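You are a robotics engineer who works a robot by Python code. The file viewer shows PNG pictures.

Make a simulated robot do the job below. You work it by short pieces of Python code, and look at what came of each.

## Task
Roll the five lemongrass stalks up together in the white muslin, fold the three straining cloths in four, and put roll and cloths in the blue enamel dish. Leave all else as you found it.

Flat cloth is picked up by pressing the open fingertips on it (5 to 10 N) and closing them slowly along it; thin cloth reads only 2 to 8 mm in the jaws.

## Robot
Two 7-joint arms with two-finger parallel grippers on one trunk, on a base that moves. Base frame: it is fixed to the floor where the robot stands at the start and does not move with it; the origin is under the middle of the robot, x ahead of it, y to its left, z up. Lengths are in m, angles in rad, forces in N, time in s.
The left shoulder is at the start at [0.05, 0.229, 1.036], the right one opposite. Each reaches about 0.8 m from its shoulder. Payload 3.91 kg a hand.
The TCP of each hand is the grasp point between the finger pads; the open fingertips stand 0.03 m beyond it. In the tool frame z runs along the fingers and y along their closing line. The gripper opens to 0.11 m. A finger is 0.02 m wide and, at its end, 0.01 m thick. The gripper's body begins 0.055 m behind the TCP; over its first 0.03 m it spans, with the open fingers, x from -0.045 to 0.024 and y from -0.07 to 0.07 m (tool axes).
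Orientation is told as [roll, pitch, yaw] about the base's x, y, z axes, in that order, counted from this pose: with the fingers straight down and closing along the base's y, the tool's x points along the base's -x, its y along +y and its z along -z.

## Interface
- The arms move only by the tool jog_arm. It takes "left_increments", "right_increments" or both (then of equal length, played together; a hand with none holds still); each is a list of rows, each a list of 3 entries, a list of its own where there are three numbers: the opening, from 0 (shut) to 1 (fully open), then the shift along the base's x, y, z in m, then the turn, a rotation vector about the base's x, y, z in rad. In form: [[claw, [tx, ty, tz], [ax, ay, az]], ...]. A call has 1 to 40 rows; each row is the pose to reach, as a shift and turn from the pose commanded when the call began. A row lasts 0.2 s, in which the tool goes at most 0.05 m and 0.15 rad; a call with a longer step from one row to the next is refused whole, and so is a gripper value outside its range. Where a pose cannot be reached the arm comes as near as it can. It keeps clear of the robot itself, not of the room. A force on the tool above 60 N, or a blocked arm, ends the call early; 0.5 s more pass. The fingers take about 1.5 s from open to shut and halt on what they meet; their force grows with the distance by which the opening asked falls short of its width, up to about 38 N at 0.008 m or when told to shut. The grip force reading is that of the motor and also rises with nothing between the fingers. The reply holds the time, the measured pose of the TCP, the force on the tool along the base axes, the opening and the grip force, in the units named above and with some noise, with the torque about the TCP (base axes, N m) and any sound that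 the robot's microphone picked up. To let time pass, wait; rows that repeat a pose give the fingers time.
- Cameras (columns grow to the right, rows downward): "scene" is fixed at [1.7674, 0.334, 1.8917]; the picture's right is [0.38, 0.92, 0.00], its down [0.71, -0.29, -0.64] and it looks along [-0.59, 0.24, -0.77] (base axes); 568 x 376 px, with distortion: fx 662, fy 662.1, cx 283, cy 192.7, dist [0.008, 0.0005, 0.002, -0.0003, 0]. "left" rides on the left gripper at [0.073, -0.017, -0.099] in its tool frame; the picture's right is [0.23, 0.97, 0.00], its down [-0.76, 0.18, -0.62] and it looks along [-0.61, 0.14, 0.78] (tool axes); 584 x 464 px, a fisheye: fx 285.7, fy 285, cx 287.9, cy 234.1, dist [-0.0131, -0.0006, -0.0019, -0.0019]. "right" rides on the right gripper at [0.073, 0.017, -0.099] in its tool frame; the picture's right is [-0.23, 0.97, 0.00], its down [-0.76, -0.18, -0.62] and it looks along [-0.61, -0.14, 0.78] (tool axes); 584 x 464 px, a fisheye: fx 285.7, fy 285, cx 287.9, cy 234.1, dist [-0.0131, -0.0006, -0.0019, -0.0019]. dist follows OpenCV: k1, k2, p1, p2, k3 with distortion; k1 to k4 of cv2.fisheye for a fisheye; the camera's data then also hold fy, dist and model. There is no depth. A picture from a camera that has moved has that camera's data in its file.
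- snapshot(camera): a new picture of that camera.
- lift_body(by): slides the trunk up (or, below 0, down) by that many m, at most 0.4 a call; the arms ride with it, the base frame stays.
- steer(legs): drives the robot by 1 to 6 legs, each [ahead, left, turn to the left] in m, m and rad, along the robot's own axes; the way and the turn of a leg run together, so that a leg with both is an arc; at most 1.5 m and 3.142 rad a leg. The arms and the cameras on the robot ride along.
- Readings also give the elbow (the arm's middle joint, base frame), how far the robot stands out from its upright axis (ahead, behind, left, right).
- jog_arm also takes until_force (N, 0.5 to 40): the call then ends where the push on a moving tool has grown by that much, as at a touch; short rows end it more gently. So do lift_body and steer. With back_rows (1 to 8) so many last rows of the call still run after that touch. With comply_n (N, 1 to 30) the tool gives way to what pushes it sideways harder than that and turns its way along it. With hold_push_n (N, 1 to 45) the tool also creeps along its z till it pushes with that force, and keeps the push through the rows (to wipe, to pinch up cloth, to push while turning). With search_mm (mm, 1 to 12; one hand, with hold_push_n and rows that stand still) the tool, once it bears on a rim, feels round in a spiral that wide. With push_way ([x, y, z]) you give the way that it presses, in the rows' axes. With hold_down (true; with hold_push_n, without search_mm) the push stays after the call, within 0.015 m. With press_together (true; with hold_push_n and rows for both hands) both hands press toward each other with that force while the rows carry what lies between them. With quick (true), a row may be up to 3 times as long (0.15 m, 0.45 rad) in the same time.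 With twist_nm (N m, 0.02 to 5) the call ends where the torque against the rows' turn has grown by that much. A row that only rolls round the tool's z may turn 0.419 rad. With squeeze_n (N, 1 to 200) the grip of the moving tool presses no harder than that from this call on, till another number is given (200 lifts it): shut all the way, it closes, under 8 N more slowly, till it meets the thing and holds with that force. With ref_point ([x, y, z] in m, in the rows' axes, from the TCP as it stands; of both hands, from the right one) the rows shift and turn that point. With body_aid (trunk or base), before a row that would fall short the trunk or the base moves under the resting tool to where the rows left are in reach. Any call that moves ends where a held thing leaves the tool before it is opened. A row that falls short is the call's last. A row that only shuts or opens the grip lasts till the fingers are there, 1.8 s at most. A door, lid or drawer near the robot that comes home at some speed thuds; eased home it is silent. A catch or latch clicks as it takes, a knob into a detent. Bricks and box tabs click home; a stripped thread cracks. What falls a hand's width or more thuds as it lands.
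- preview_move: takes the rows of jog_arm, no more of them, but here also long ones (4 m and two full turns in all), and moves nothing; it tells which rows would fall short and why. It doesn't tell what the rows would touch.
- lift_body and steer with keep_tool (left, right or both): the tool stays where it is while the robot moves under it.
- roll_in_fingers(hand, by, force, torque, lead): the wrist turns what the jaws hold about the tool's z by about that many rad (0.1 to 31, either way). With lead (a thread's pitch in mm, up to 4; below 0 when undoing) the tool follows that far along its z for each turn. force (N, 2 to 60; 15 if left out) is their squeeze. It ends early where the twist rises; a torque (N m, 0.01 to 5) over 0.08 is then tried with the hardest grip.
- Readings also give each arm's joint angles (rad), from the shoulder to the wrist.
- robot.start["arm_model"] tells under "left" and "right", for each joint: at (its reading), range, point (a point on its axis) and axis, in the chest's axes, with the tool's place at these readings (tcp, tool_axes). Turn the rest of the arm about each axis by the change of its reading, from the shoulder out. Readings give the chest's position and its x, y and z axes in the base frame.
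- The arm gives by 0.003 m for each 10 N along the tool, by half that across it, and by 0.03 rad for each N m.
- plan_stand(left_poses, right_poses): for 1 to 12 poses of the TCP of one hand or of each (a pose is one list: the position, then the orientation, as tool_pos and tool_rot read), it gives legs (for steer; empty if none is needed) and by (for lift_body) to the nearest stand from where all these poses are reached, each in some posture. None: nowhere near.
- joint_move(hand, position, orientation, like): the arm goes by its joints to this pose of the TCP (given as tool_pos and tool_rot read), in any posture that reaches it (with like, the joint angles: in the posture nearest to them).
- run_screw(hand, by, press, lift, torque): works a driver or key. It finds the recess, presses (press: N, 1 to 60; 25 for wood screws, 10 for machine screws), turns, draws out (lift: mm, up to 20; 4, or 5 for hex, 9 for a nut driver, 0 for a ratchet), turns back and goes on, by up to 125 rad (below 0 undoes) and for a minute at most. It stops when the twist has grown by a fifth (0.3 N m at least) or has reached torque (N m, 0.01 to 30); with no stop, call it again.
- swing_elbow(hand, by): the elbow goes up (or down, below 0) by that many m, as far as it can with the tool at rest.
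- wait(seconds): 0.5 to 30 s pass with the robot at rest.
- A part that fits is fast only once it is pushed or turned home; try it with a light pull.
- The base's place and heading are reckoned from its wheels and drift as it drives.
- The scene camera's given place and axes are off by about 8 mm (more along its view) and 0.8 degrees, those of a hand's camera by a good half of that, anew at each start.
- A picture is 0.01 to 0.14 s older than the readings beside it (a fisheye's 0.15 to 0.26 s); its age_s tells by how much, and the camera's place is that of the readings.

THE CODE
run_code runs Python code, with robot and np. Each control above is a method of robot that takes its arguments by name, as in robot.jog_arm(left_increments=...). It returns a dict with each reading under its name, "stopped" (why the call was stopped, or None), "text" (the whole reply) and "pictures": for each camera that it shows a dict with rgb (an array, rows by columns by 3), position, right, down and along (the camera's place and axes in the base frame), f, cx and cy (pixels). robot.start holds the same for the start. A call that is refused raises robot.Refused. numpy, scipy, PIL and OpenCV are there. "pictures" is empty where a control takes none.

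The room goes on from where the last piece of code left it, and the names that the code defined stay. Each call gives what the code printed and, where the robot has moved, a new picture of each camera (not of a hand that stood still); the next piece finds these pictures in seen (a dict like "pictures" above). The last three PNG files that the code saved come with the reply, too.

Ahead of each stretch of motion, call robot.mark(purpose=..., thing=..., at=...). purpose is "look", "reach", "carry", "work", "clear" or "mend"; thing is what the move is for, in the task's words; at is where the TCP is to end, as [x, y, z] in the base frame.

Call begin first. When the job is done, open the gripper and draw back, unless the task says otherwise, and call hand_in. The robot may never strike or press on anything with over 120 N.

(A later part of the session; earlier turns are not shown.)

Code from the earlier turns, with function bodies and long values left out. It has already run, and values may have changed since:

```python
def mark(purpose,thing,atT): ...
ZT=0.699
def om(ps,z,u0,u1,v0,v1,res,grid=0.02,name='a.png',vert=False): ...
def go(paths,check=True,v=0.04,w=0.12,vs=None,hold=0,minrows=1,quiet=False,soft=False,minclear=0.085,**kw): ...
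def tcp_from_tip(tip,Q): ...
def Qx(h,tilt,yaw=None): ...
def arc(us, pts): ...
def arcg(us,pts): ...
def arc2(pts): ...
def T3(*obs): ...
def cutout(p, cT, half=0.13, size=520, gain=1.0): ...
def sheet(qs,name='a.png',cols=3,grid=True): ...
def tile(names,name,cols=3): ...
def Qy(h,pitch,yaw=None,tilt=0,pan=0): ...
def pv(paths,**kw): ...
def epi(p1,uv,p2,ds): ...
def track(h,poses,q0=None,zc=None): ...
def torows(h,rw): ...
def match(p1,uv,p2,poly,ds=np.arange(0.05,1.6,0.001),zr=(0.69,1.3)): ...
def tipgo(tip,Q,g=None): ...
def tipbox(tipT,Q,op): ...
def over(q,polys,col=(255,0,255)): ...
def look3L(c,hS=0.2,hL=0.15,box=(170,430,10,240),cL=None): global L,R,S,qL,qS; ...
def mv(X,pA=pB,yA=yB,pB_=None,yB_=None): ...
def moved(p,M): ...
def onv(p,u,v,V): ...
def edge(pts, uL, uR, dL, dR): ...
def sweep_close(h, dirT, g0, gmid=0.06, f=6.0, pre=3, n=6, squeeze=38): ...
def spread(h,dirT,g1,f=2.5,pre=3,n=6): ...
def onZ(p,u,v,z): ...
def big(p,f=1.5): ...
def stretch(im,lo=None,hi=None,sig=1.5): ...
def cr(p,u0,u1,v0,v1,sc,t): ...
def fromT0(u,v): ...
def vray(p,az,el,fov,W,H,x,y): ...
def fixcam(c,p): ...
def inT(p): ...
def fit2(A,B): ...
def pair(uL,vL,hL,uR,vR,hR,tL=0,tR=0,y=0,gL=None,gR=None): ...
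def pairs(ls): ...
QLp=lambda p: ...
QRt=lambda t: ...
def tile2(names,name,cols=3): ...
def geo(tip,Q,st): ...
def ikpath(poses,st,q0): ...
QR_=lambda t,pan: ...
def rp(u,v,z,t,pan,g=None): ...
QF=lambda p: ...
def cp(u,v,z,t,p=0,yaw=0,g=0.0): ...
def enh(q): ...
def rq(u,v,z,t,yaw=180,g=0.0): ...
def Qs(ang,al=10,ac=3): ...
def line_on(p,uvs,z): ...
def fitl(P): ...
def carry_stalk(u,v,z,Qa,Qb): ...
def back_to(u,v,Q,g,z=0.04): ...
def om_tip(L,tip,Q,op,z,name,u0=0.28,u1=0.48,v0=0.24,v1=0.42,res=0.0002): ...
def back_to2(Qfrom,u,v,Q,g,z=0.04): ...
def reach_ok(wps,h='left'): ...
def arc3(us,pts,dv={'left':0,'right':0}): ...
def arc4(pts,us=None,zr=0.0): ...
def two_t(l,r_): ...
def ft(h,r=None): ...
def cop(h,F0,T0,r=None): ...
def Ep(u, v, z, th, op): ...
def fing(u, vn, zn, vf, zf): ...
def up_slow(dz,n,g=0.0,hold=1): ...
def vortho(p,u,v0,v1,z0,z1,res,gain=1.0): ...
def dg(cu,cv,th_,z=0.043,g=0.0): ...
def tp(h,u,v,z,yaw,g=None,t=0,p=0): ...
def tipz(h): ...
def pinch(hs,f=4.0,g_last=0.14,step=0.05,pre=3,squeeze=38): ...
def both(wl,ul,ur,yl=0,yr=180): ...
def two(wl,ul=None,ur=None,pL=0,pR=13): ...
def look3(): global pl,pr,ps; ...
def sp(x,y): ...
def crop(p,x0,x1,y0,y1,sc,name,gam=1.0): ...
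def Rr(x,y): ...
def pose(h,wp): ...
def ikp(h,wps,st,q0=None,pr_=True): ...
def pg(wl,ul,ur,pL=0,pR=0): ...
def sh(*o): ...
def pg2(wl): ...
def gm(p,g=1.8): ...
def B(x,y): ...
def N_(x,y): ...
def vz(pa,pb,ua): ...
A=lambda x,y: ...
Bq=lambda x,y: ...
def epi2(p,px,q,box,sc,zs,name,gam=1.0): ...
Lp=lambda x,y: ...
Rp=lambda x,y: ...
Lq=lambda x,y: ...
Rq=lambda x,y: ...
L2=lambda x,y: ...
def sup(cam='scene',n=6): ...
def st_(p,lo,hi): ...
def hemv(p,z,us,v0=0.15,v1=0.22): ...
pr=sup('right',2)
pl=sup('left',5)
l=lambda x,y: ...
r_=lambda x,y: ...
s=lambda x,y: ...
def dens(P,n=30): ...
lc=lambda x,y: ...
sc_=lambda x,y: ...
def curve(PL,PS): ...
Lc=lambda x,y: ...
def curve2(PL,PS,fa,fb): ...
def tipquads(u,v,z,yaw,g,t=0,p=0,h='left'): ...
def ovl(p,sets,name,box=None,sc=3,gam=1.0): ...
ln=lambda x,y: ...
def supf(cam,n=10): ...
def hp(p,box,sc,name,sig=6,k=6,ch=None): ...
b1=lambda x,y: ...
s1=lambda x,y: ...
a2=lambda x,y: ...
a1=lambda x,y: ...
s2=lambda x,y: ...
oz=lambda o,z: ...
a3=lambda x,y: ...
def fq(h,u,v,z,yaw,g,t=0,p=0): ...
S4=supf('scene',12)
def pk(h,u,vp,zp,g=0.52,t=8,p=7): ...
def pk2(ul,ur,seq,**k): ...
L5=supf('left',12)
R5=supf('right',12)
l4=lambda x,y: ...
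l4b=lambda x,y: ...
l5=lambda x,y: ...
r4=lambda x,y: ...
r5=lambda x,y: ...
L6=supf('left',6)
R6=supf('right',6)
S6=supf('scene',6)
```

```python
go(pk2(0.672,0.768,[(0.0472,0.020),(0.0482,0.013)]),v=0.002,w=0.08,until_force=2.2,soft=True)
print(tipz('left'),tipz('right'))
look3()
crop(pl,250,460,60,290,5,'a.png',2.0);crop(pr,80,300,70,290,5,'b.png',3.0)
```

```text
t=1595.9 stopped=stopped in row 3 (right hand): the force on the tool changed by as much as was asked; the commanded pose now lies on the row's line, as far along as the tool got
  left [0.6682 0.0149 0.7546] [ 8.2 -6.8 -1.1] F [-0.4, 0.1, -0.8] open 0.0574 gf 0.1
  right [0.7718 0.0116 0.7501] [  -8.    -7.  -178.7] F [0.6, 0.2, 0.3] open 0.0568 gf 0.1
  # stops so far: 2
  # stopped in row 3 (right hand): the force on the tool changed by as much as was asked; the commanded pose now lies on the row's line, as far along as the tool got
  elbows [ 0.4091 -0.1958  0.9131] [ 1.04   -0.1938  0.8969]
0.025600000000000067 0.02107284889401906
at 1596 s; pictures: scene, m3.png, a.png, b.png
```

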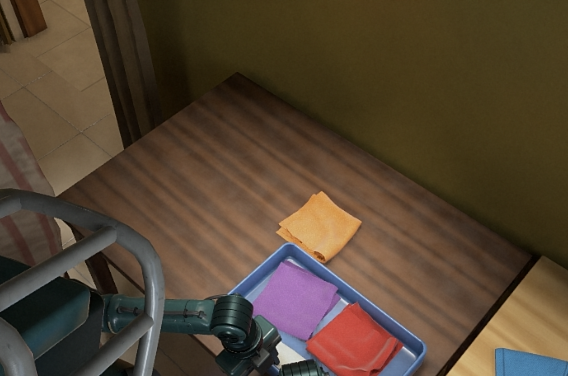

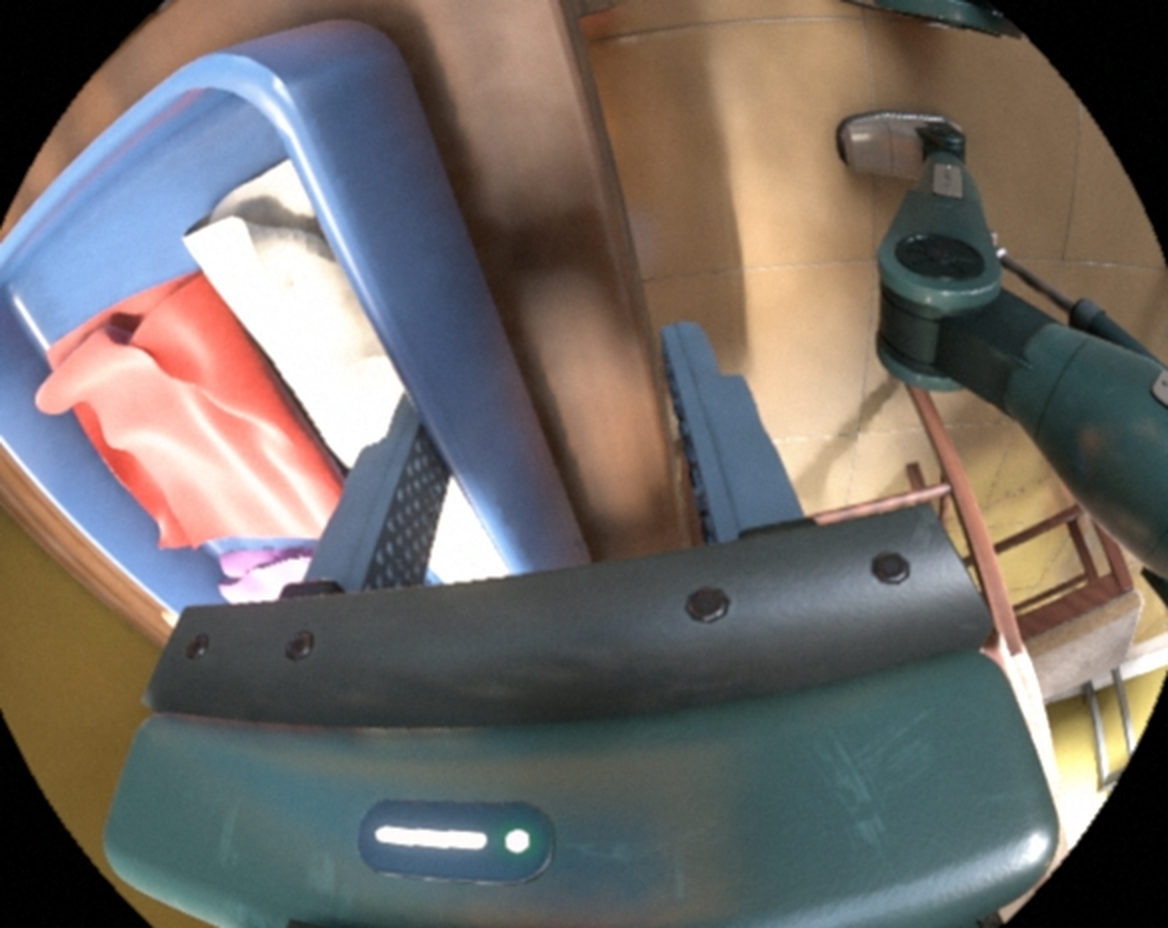

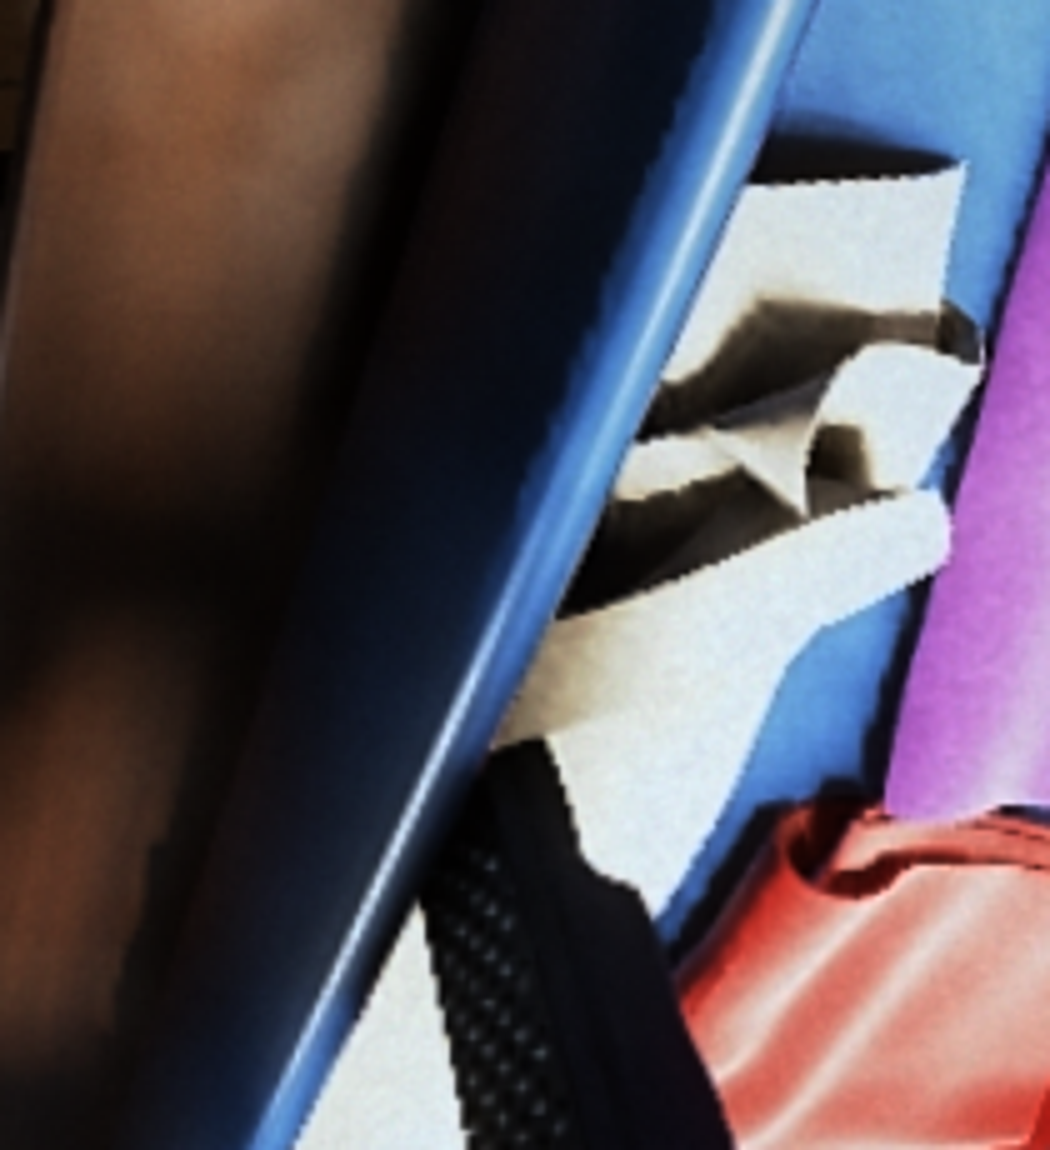

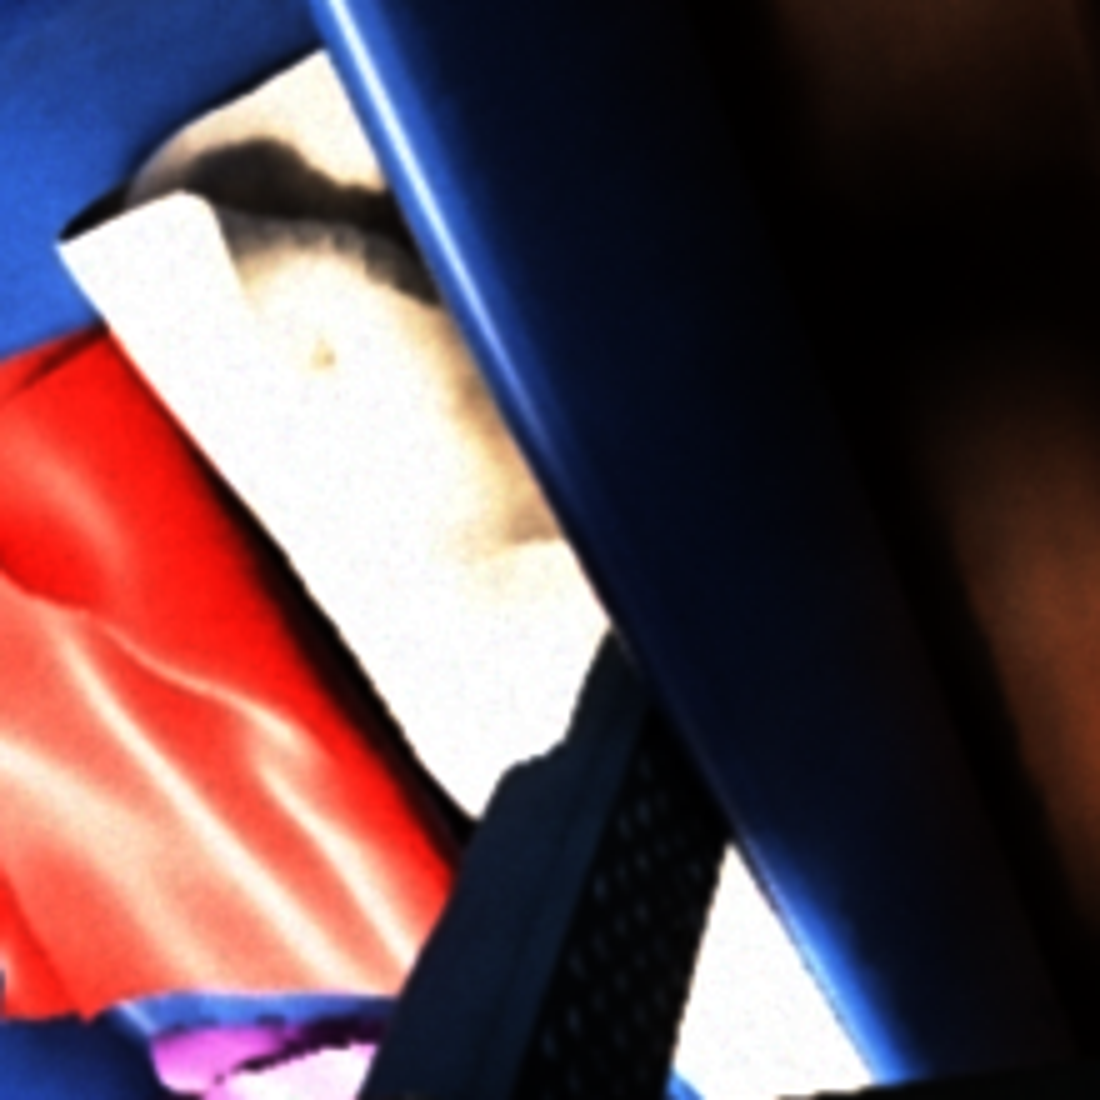

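```python
mark('work','white muslin, tuck the hem',[0.81,0.028,ZT+0.056])
go({'left':[pk('left',0.660,0.0475,0.0255,g=0.46,t=6),pk('left',0.645,0.0475,0.0255,g=0.38,t=4),pk('left',0.630,0.0475,0.0255,g=0.32,t=2)],
    'right':[pk('right',0.780,0.0475,0.0280,g=0.46,t=6),pk('right',0.795,0.0475,0.0285,g=0.38,t=4),pk('right',0.808,0.0475,0.0285,g=0.32,t=2)]},v=0.006,w=0.08,until_force=3.5,soft=True)
look3()
crop(pl,220,430,60,290,5,'a.png',2.0);crop(pr,120,340,70,290,5,'b.png',3.0)
```

```text
t=1598.2 stopped=None
  left [0.6262 0.0293 0.7588] [ 2.1 -7.1  0. ] F [-0.2, 0.0, -1.2] open 0.0356 gf 0.2
  right [0.8112 0.0243 0.7567] [  -2.    -6.8 -179.8] F [0.0, 0.3, 0.1] open 0.037 gf 0.2
  # stops so far: 2
  elbows [ 0.3896 -0.1889  0.926 ] [ 1.0594 -0.1856  0.9059]
at 1598 s; pictures: scene, right, left, m3.png, a.png, b.png
```

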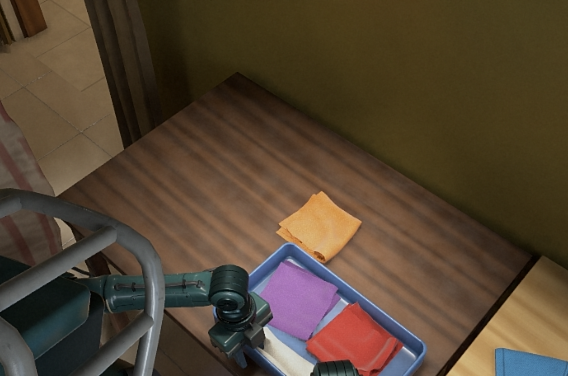

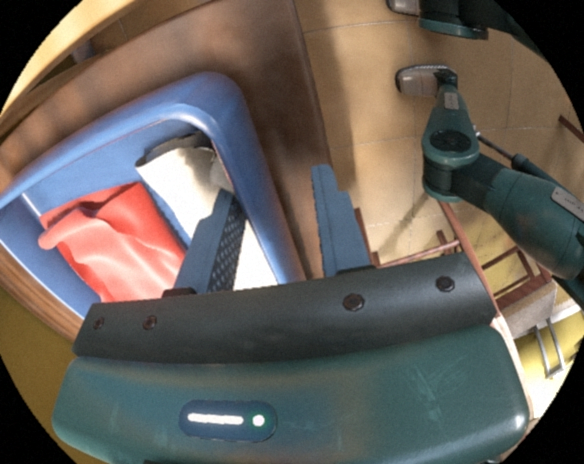

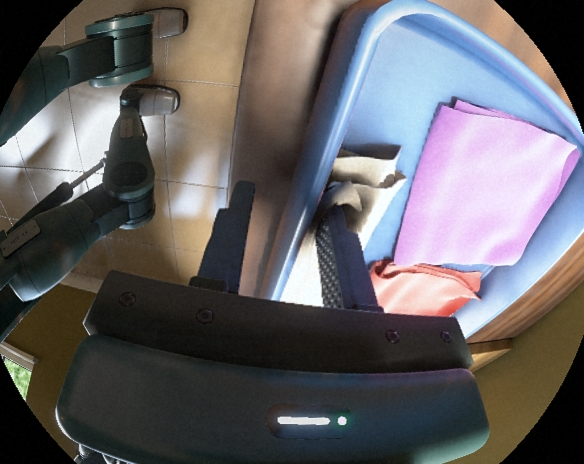

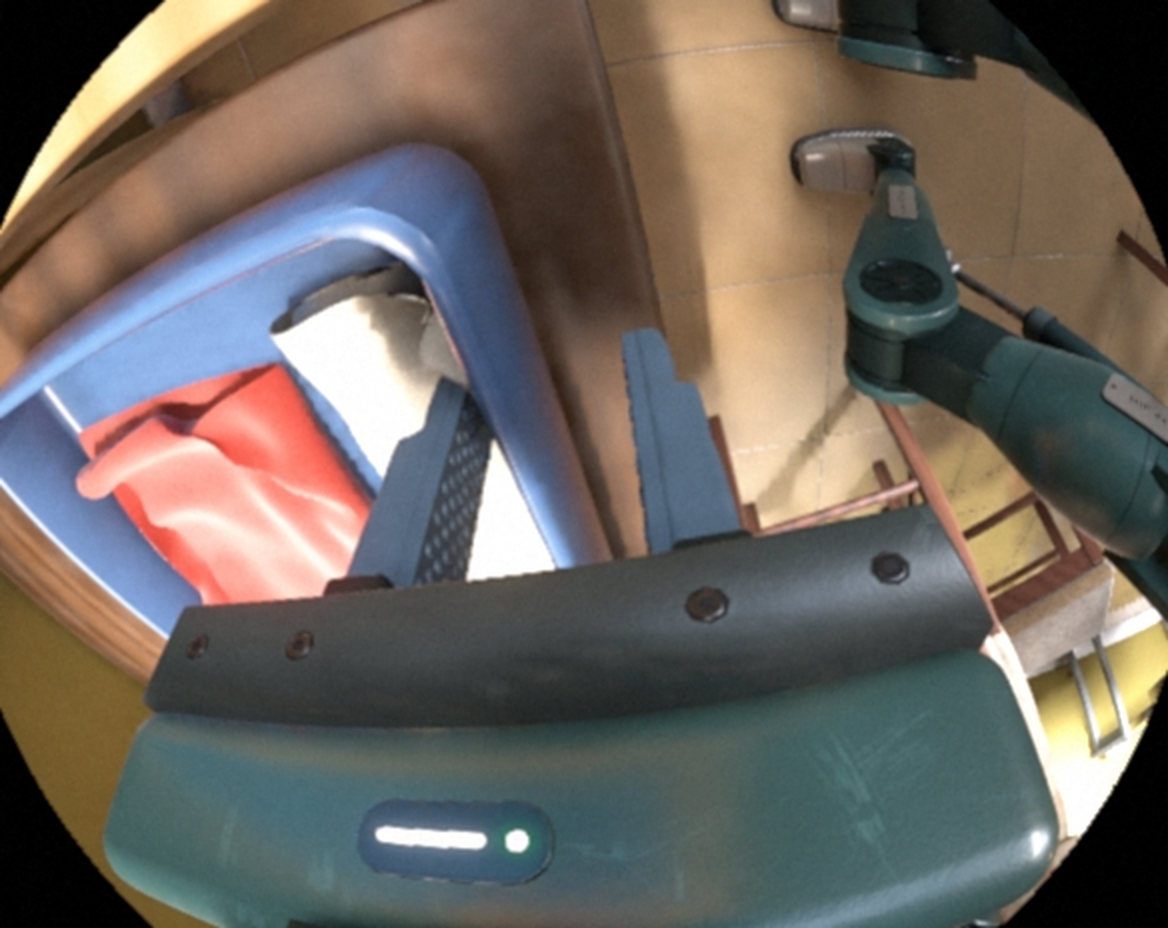

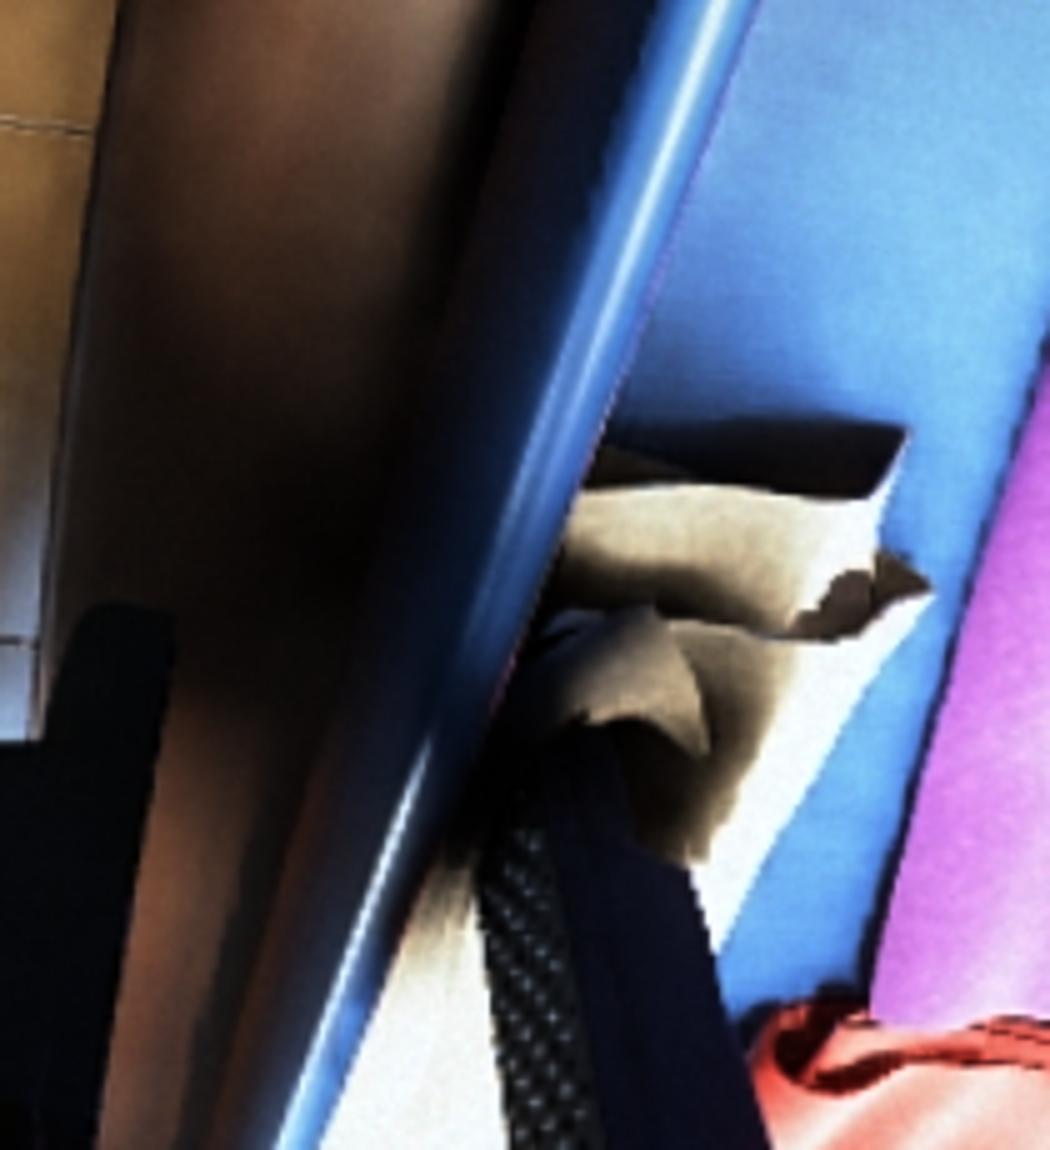

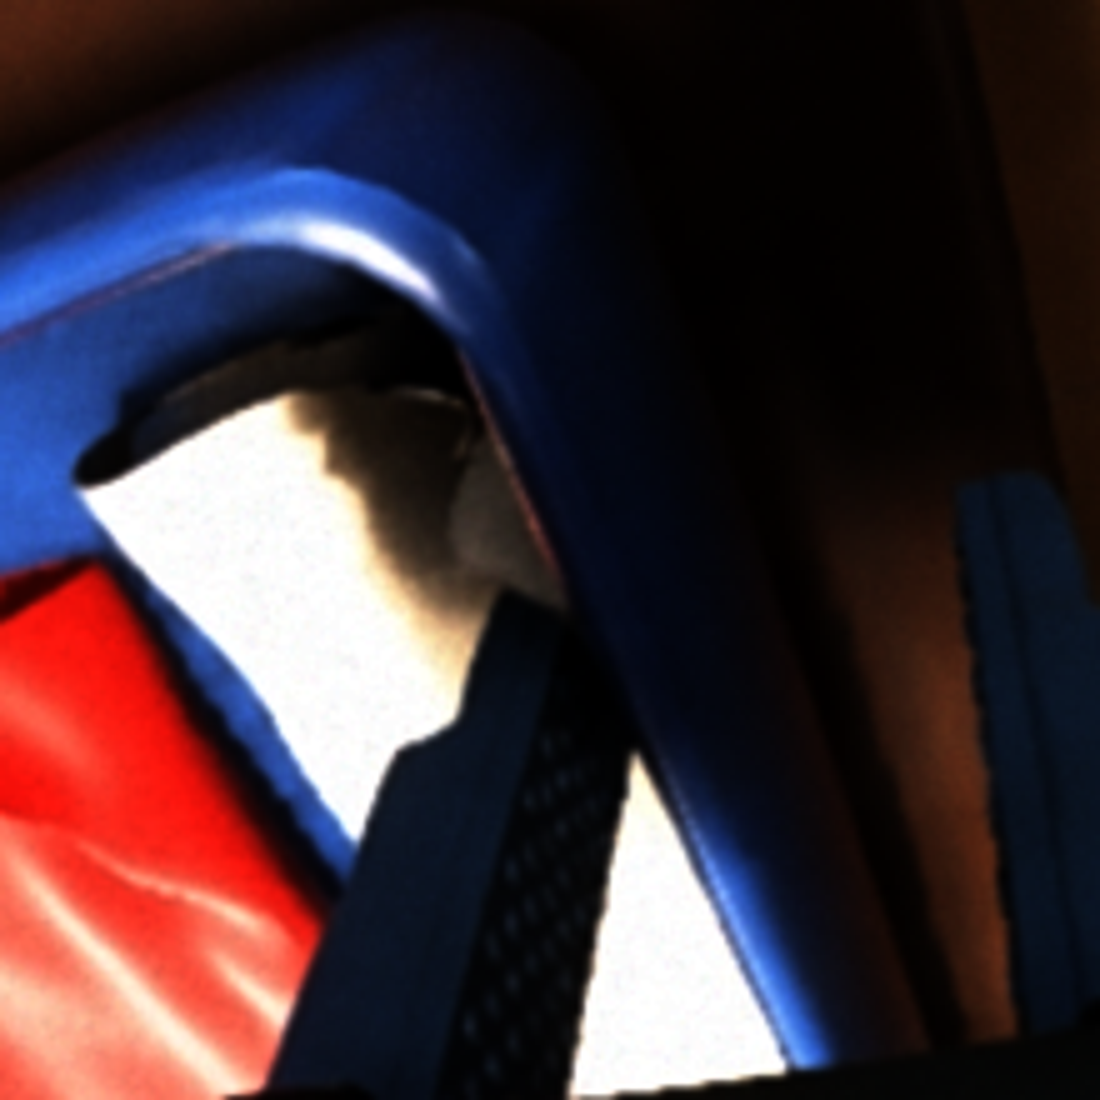

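```python
go({'left':[pk('left',0.622,0.0475,0.0250,g=0.32,t=2),pk('left',0.615,0.0478,0.0225,g=0.32,t=3),pk('left',0.614,0.0490,0.010,g=0.32,t=4)],
    'right':[pk('right',0.816,0.0475,0.0280,g=0.32,t=2),pk('right',0.823,0.0478,0.0255,g=0.32,t=3),pk('right',0.824,0.0490,0.013,g=0.32,t=4)]},v=0.004,w=0.08,until_force=2.5,soft=True)
print(tipz('left'),tipz('right'))
look3()
crop(pl,220,430,60,290,5,'a.png',1.5);crop(pr,120,340,70,290,5,'b.png',1.5)
```

```text
t=1600.3 stopped=stopped in row 7 (right hand): the force on the tool changed by as much as was asked; the commanded pose now lies on the row's line, as far along as the tool got
  left [0.6111 0.028  0.7524] [ 2.8 -7.1 -0.4] F [-0.3, 1.1, -0.9] open 0.0358 gf 0.6
  right [0.8271 0.0257 0.7515] [  -3.4   -6.8 -179.7] F [0.0, 0.6, 1.7] open 0.0342 gf 0.3
  # stops so far: 2
  # stopped in row 7 (right hand): the force on the tool changed by as much as was asked; the commanded pose now lies on the row's line, as far along as the tool got
  elbows [ 0.3779 -0.1965  0.9288] [ 1.0733 -0.1918  0.9069]
0.023399999999999976 0.022472848894019126
at 1600 s; pictures: scene, right, left, m3.png, a.png, b.png
```

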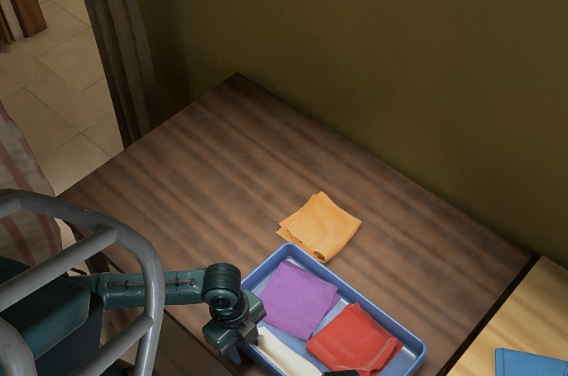

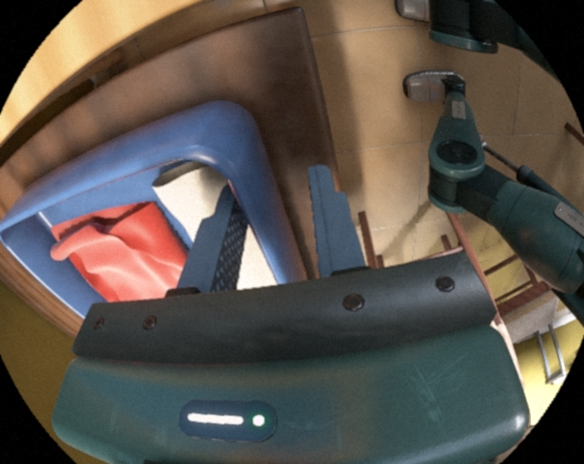

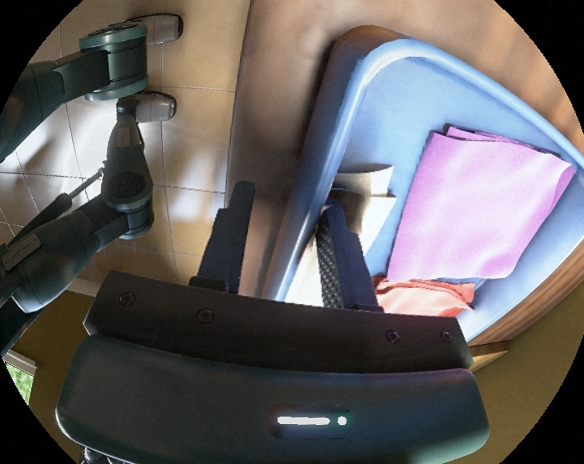

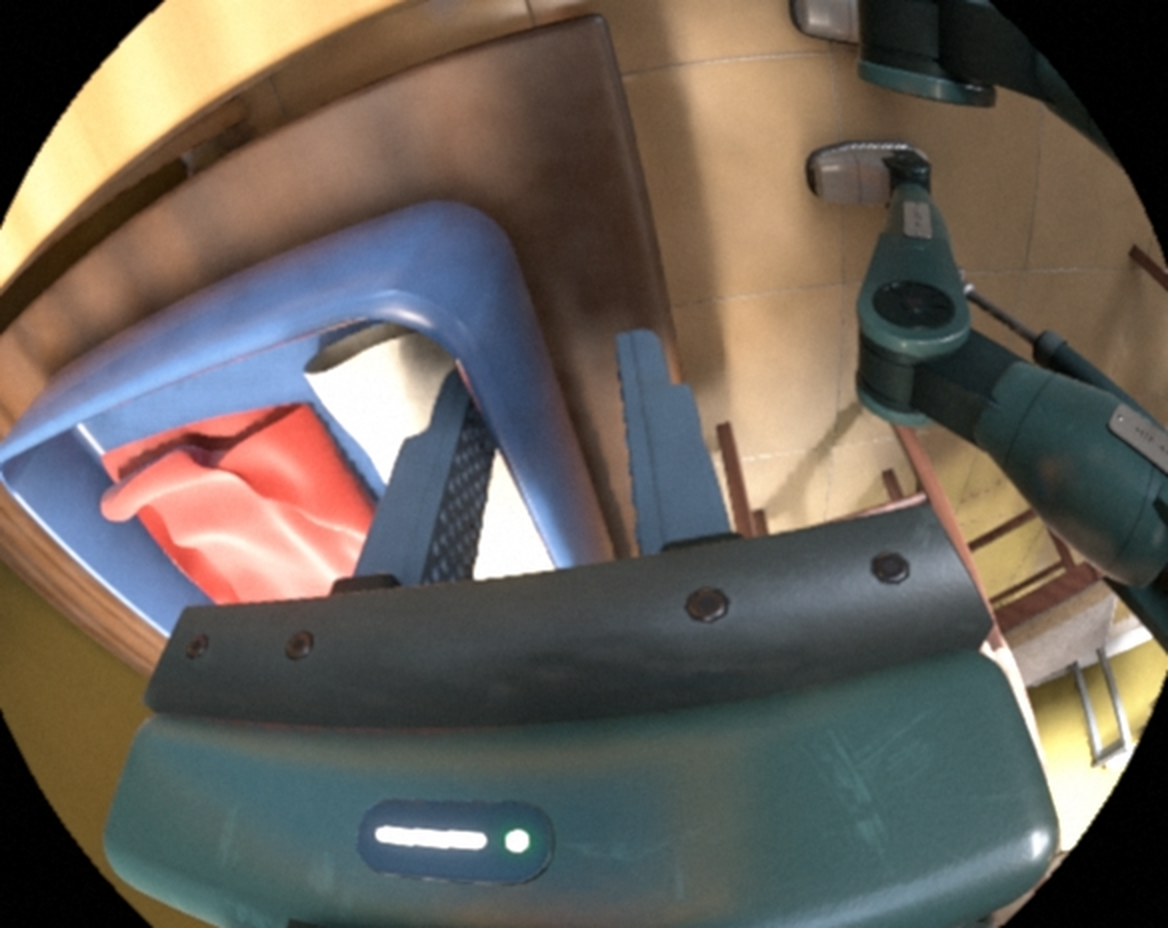

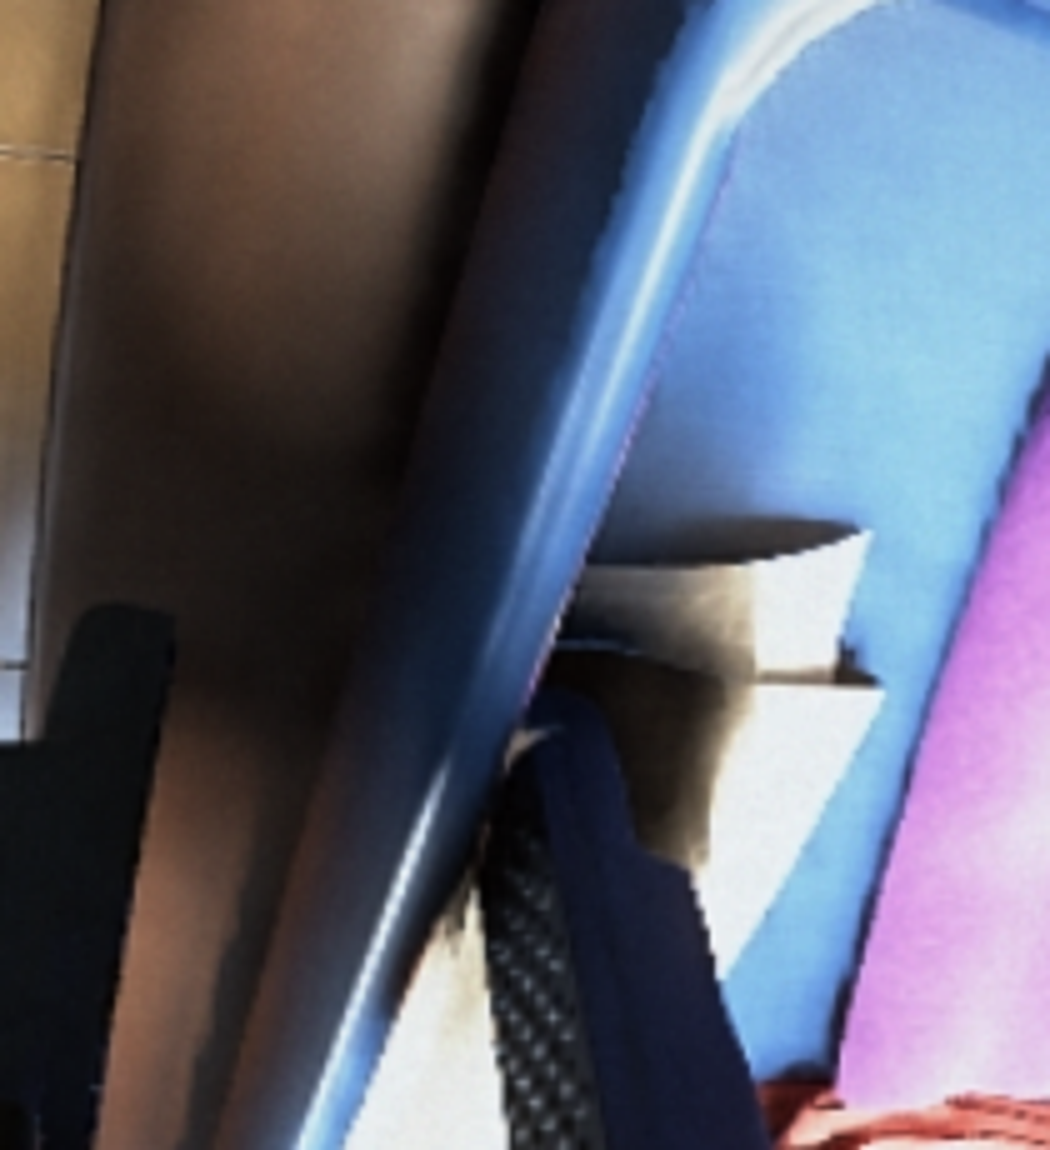

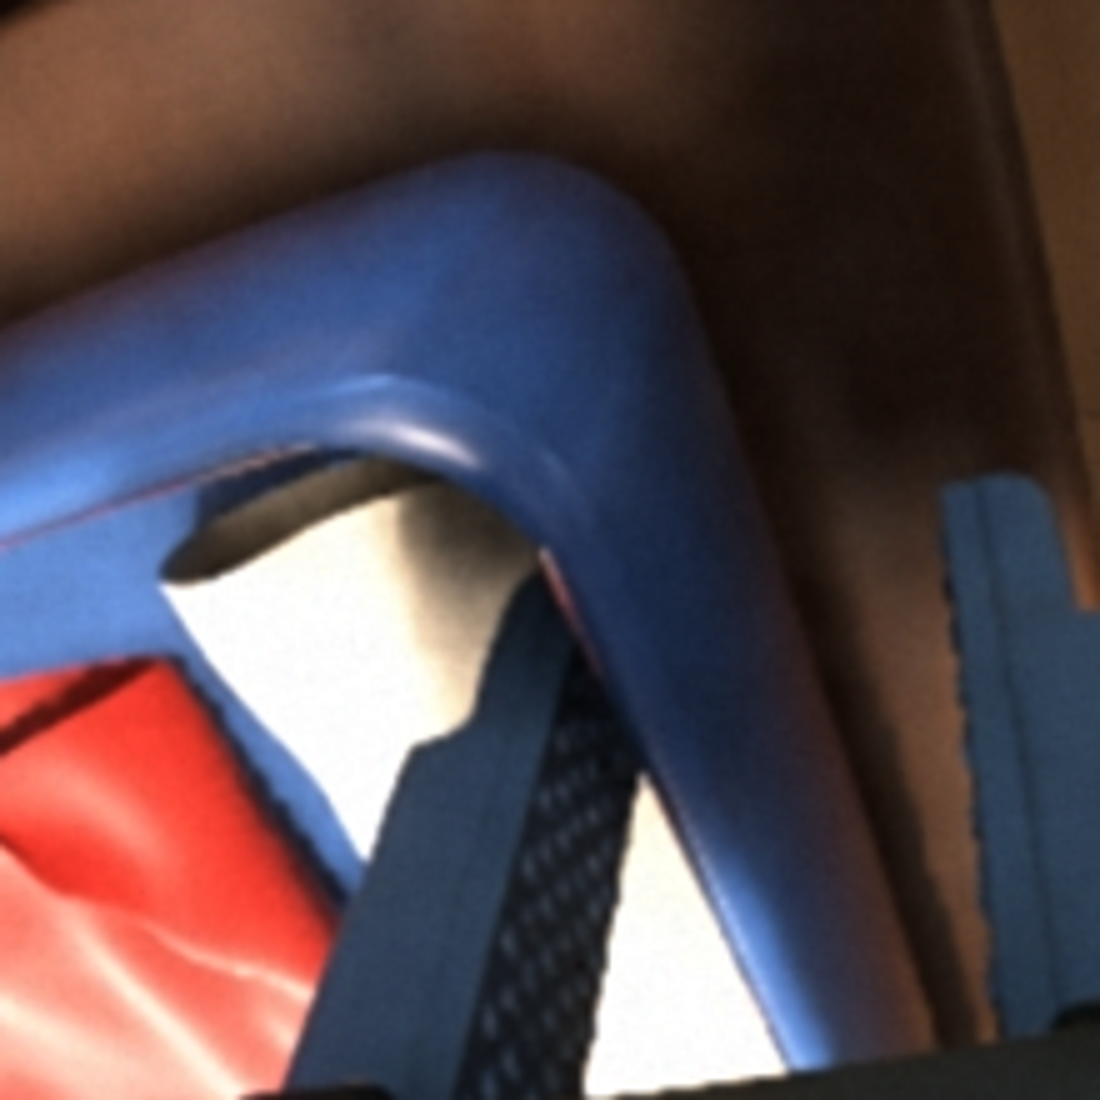

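```python
S7=supf('scene',16)
crop(st_(S7,40,240),235,350,310,376,10,'a.png',2.0)
hp(S7,(235,350,310,376),10,'b.png',3,10)
om([gm(S7,2)],ZT+0.025,0.60,0.80,0.02,0.13,0.0002,0.01,'c.png')
```

```text
at 1600 s; pictures: a.png, b.png, c.png
```

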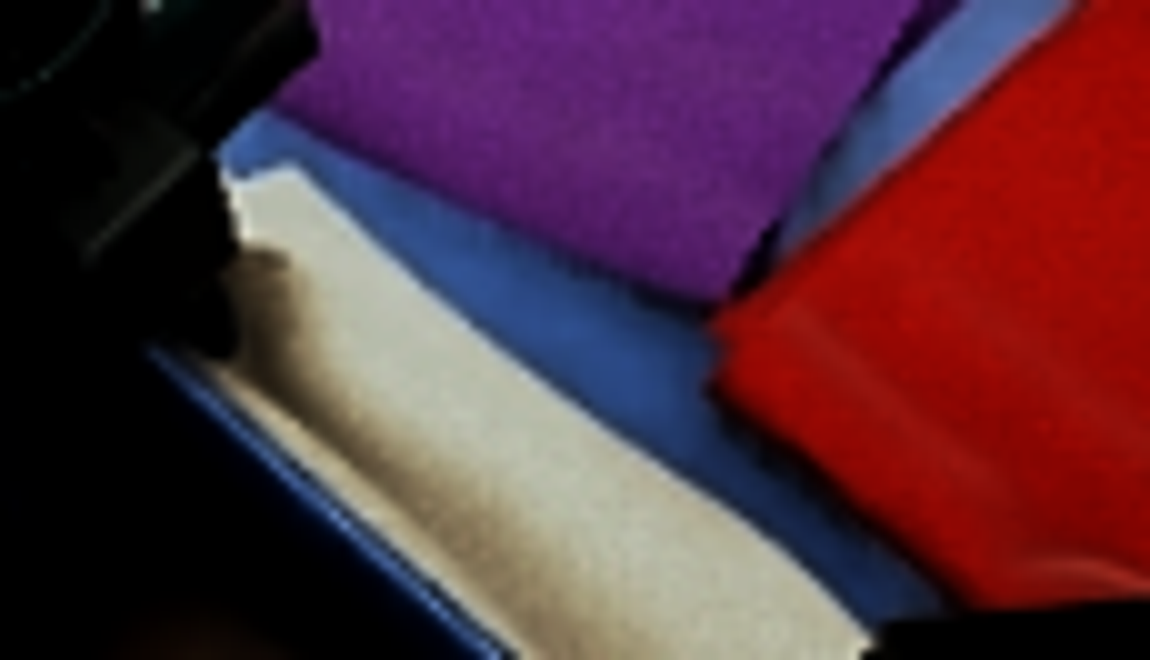

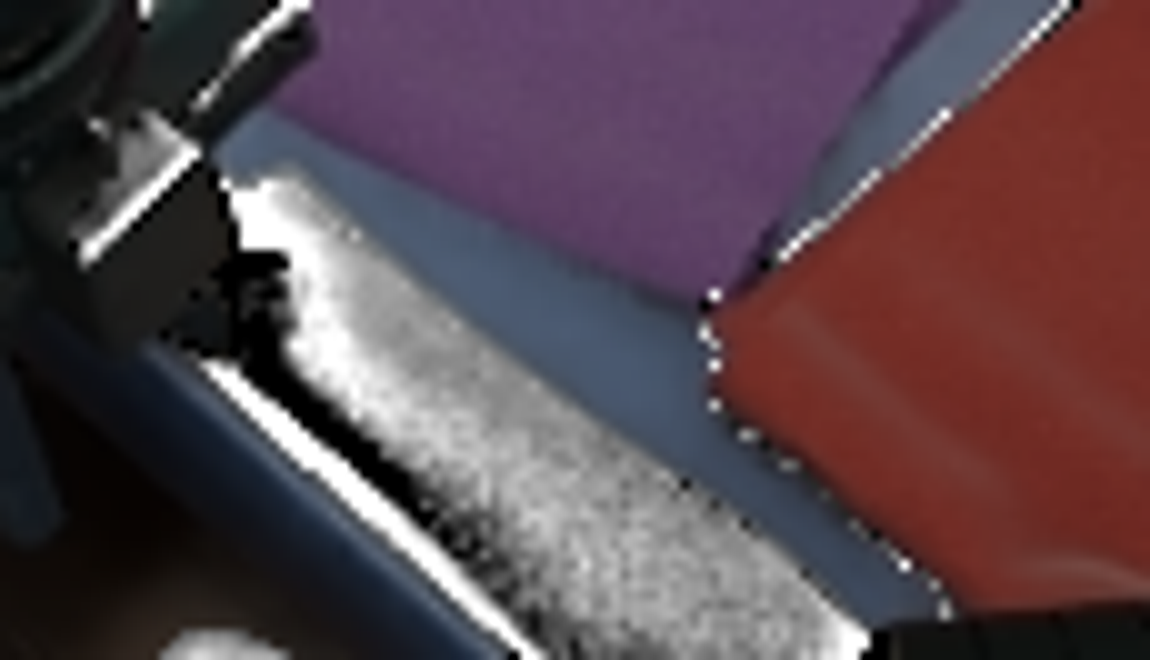

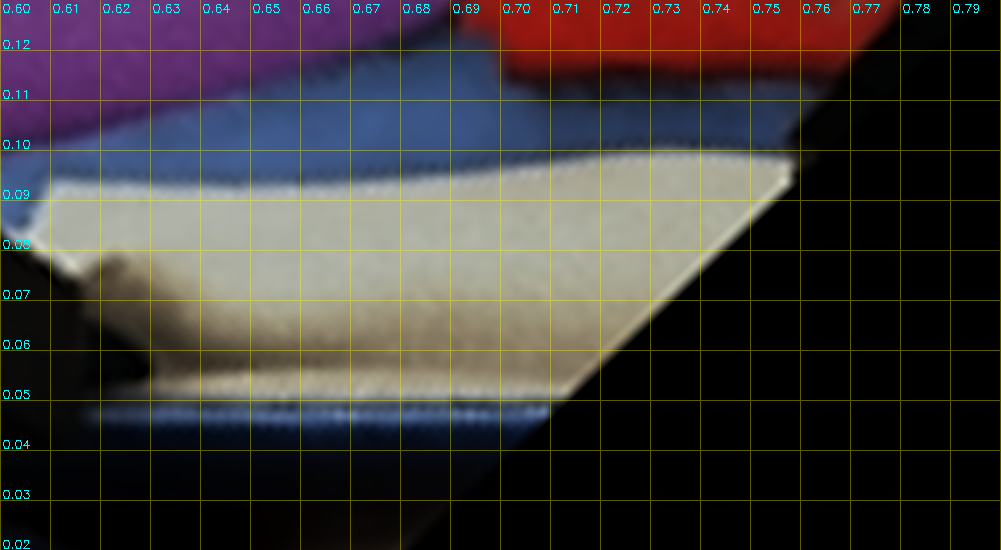

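```python
go({'left':[pk('left',0.613,0.0485,0.016,g=0.32,t=4),pk('left',0.612,0.0495,0.009,g=0.32,t=5)],
    'right':[pk('right',0.828,0.0478,0.0245,g=0.32,t=4),pk('right',0.834,0.0480,0.0240,g=0.32,t=5)]},v=0.003,w=0.08,until_force=3.0,soft=True)
print(tipz('left'),tipz('right'))
look3()
crop(pl,220,430,60,290,5,'a.png',1.5);crop(pr,120,340,70,290,5,'b.png',1.5)
```

```text
t=1602.3 stopped=stopped in row 6 (left hand): the force on the tool changed by as much as was asked; the commanded pose now lies on the row's line, as far along as the tool got
  left [0.609  0.0298 0.7432] [ 5.2 -6.7 -0.4] F [-0.3, -0.1, 0.9] open 0.0356 gf 0.3
  right [0.8378 0.0233 0.7511] [  -4.8   -7.  -179.4] F [0.4, 0.4, 0.6] open 0.0342 gf 0.8
  # stops so far: 2
  # stopped in row 6 (left hand): the force on the tool changed by as much as was asked; the commanded pose now lies on the row's line, as far along as the tool got
  elbows [ 0.3767 -0.202   0.927 ] [ 1.0839 -0.1996  0.908 ]
0.01419999999999999 0.02207284889401906
at 1602 s; pictures: scene, right, left, m3.png, a.png, b.png
```

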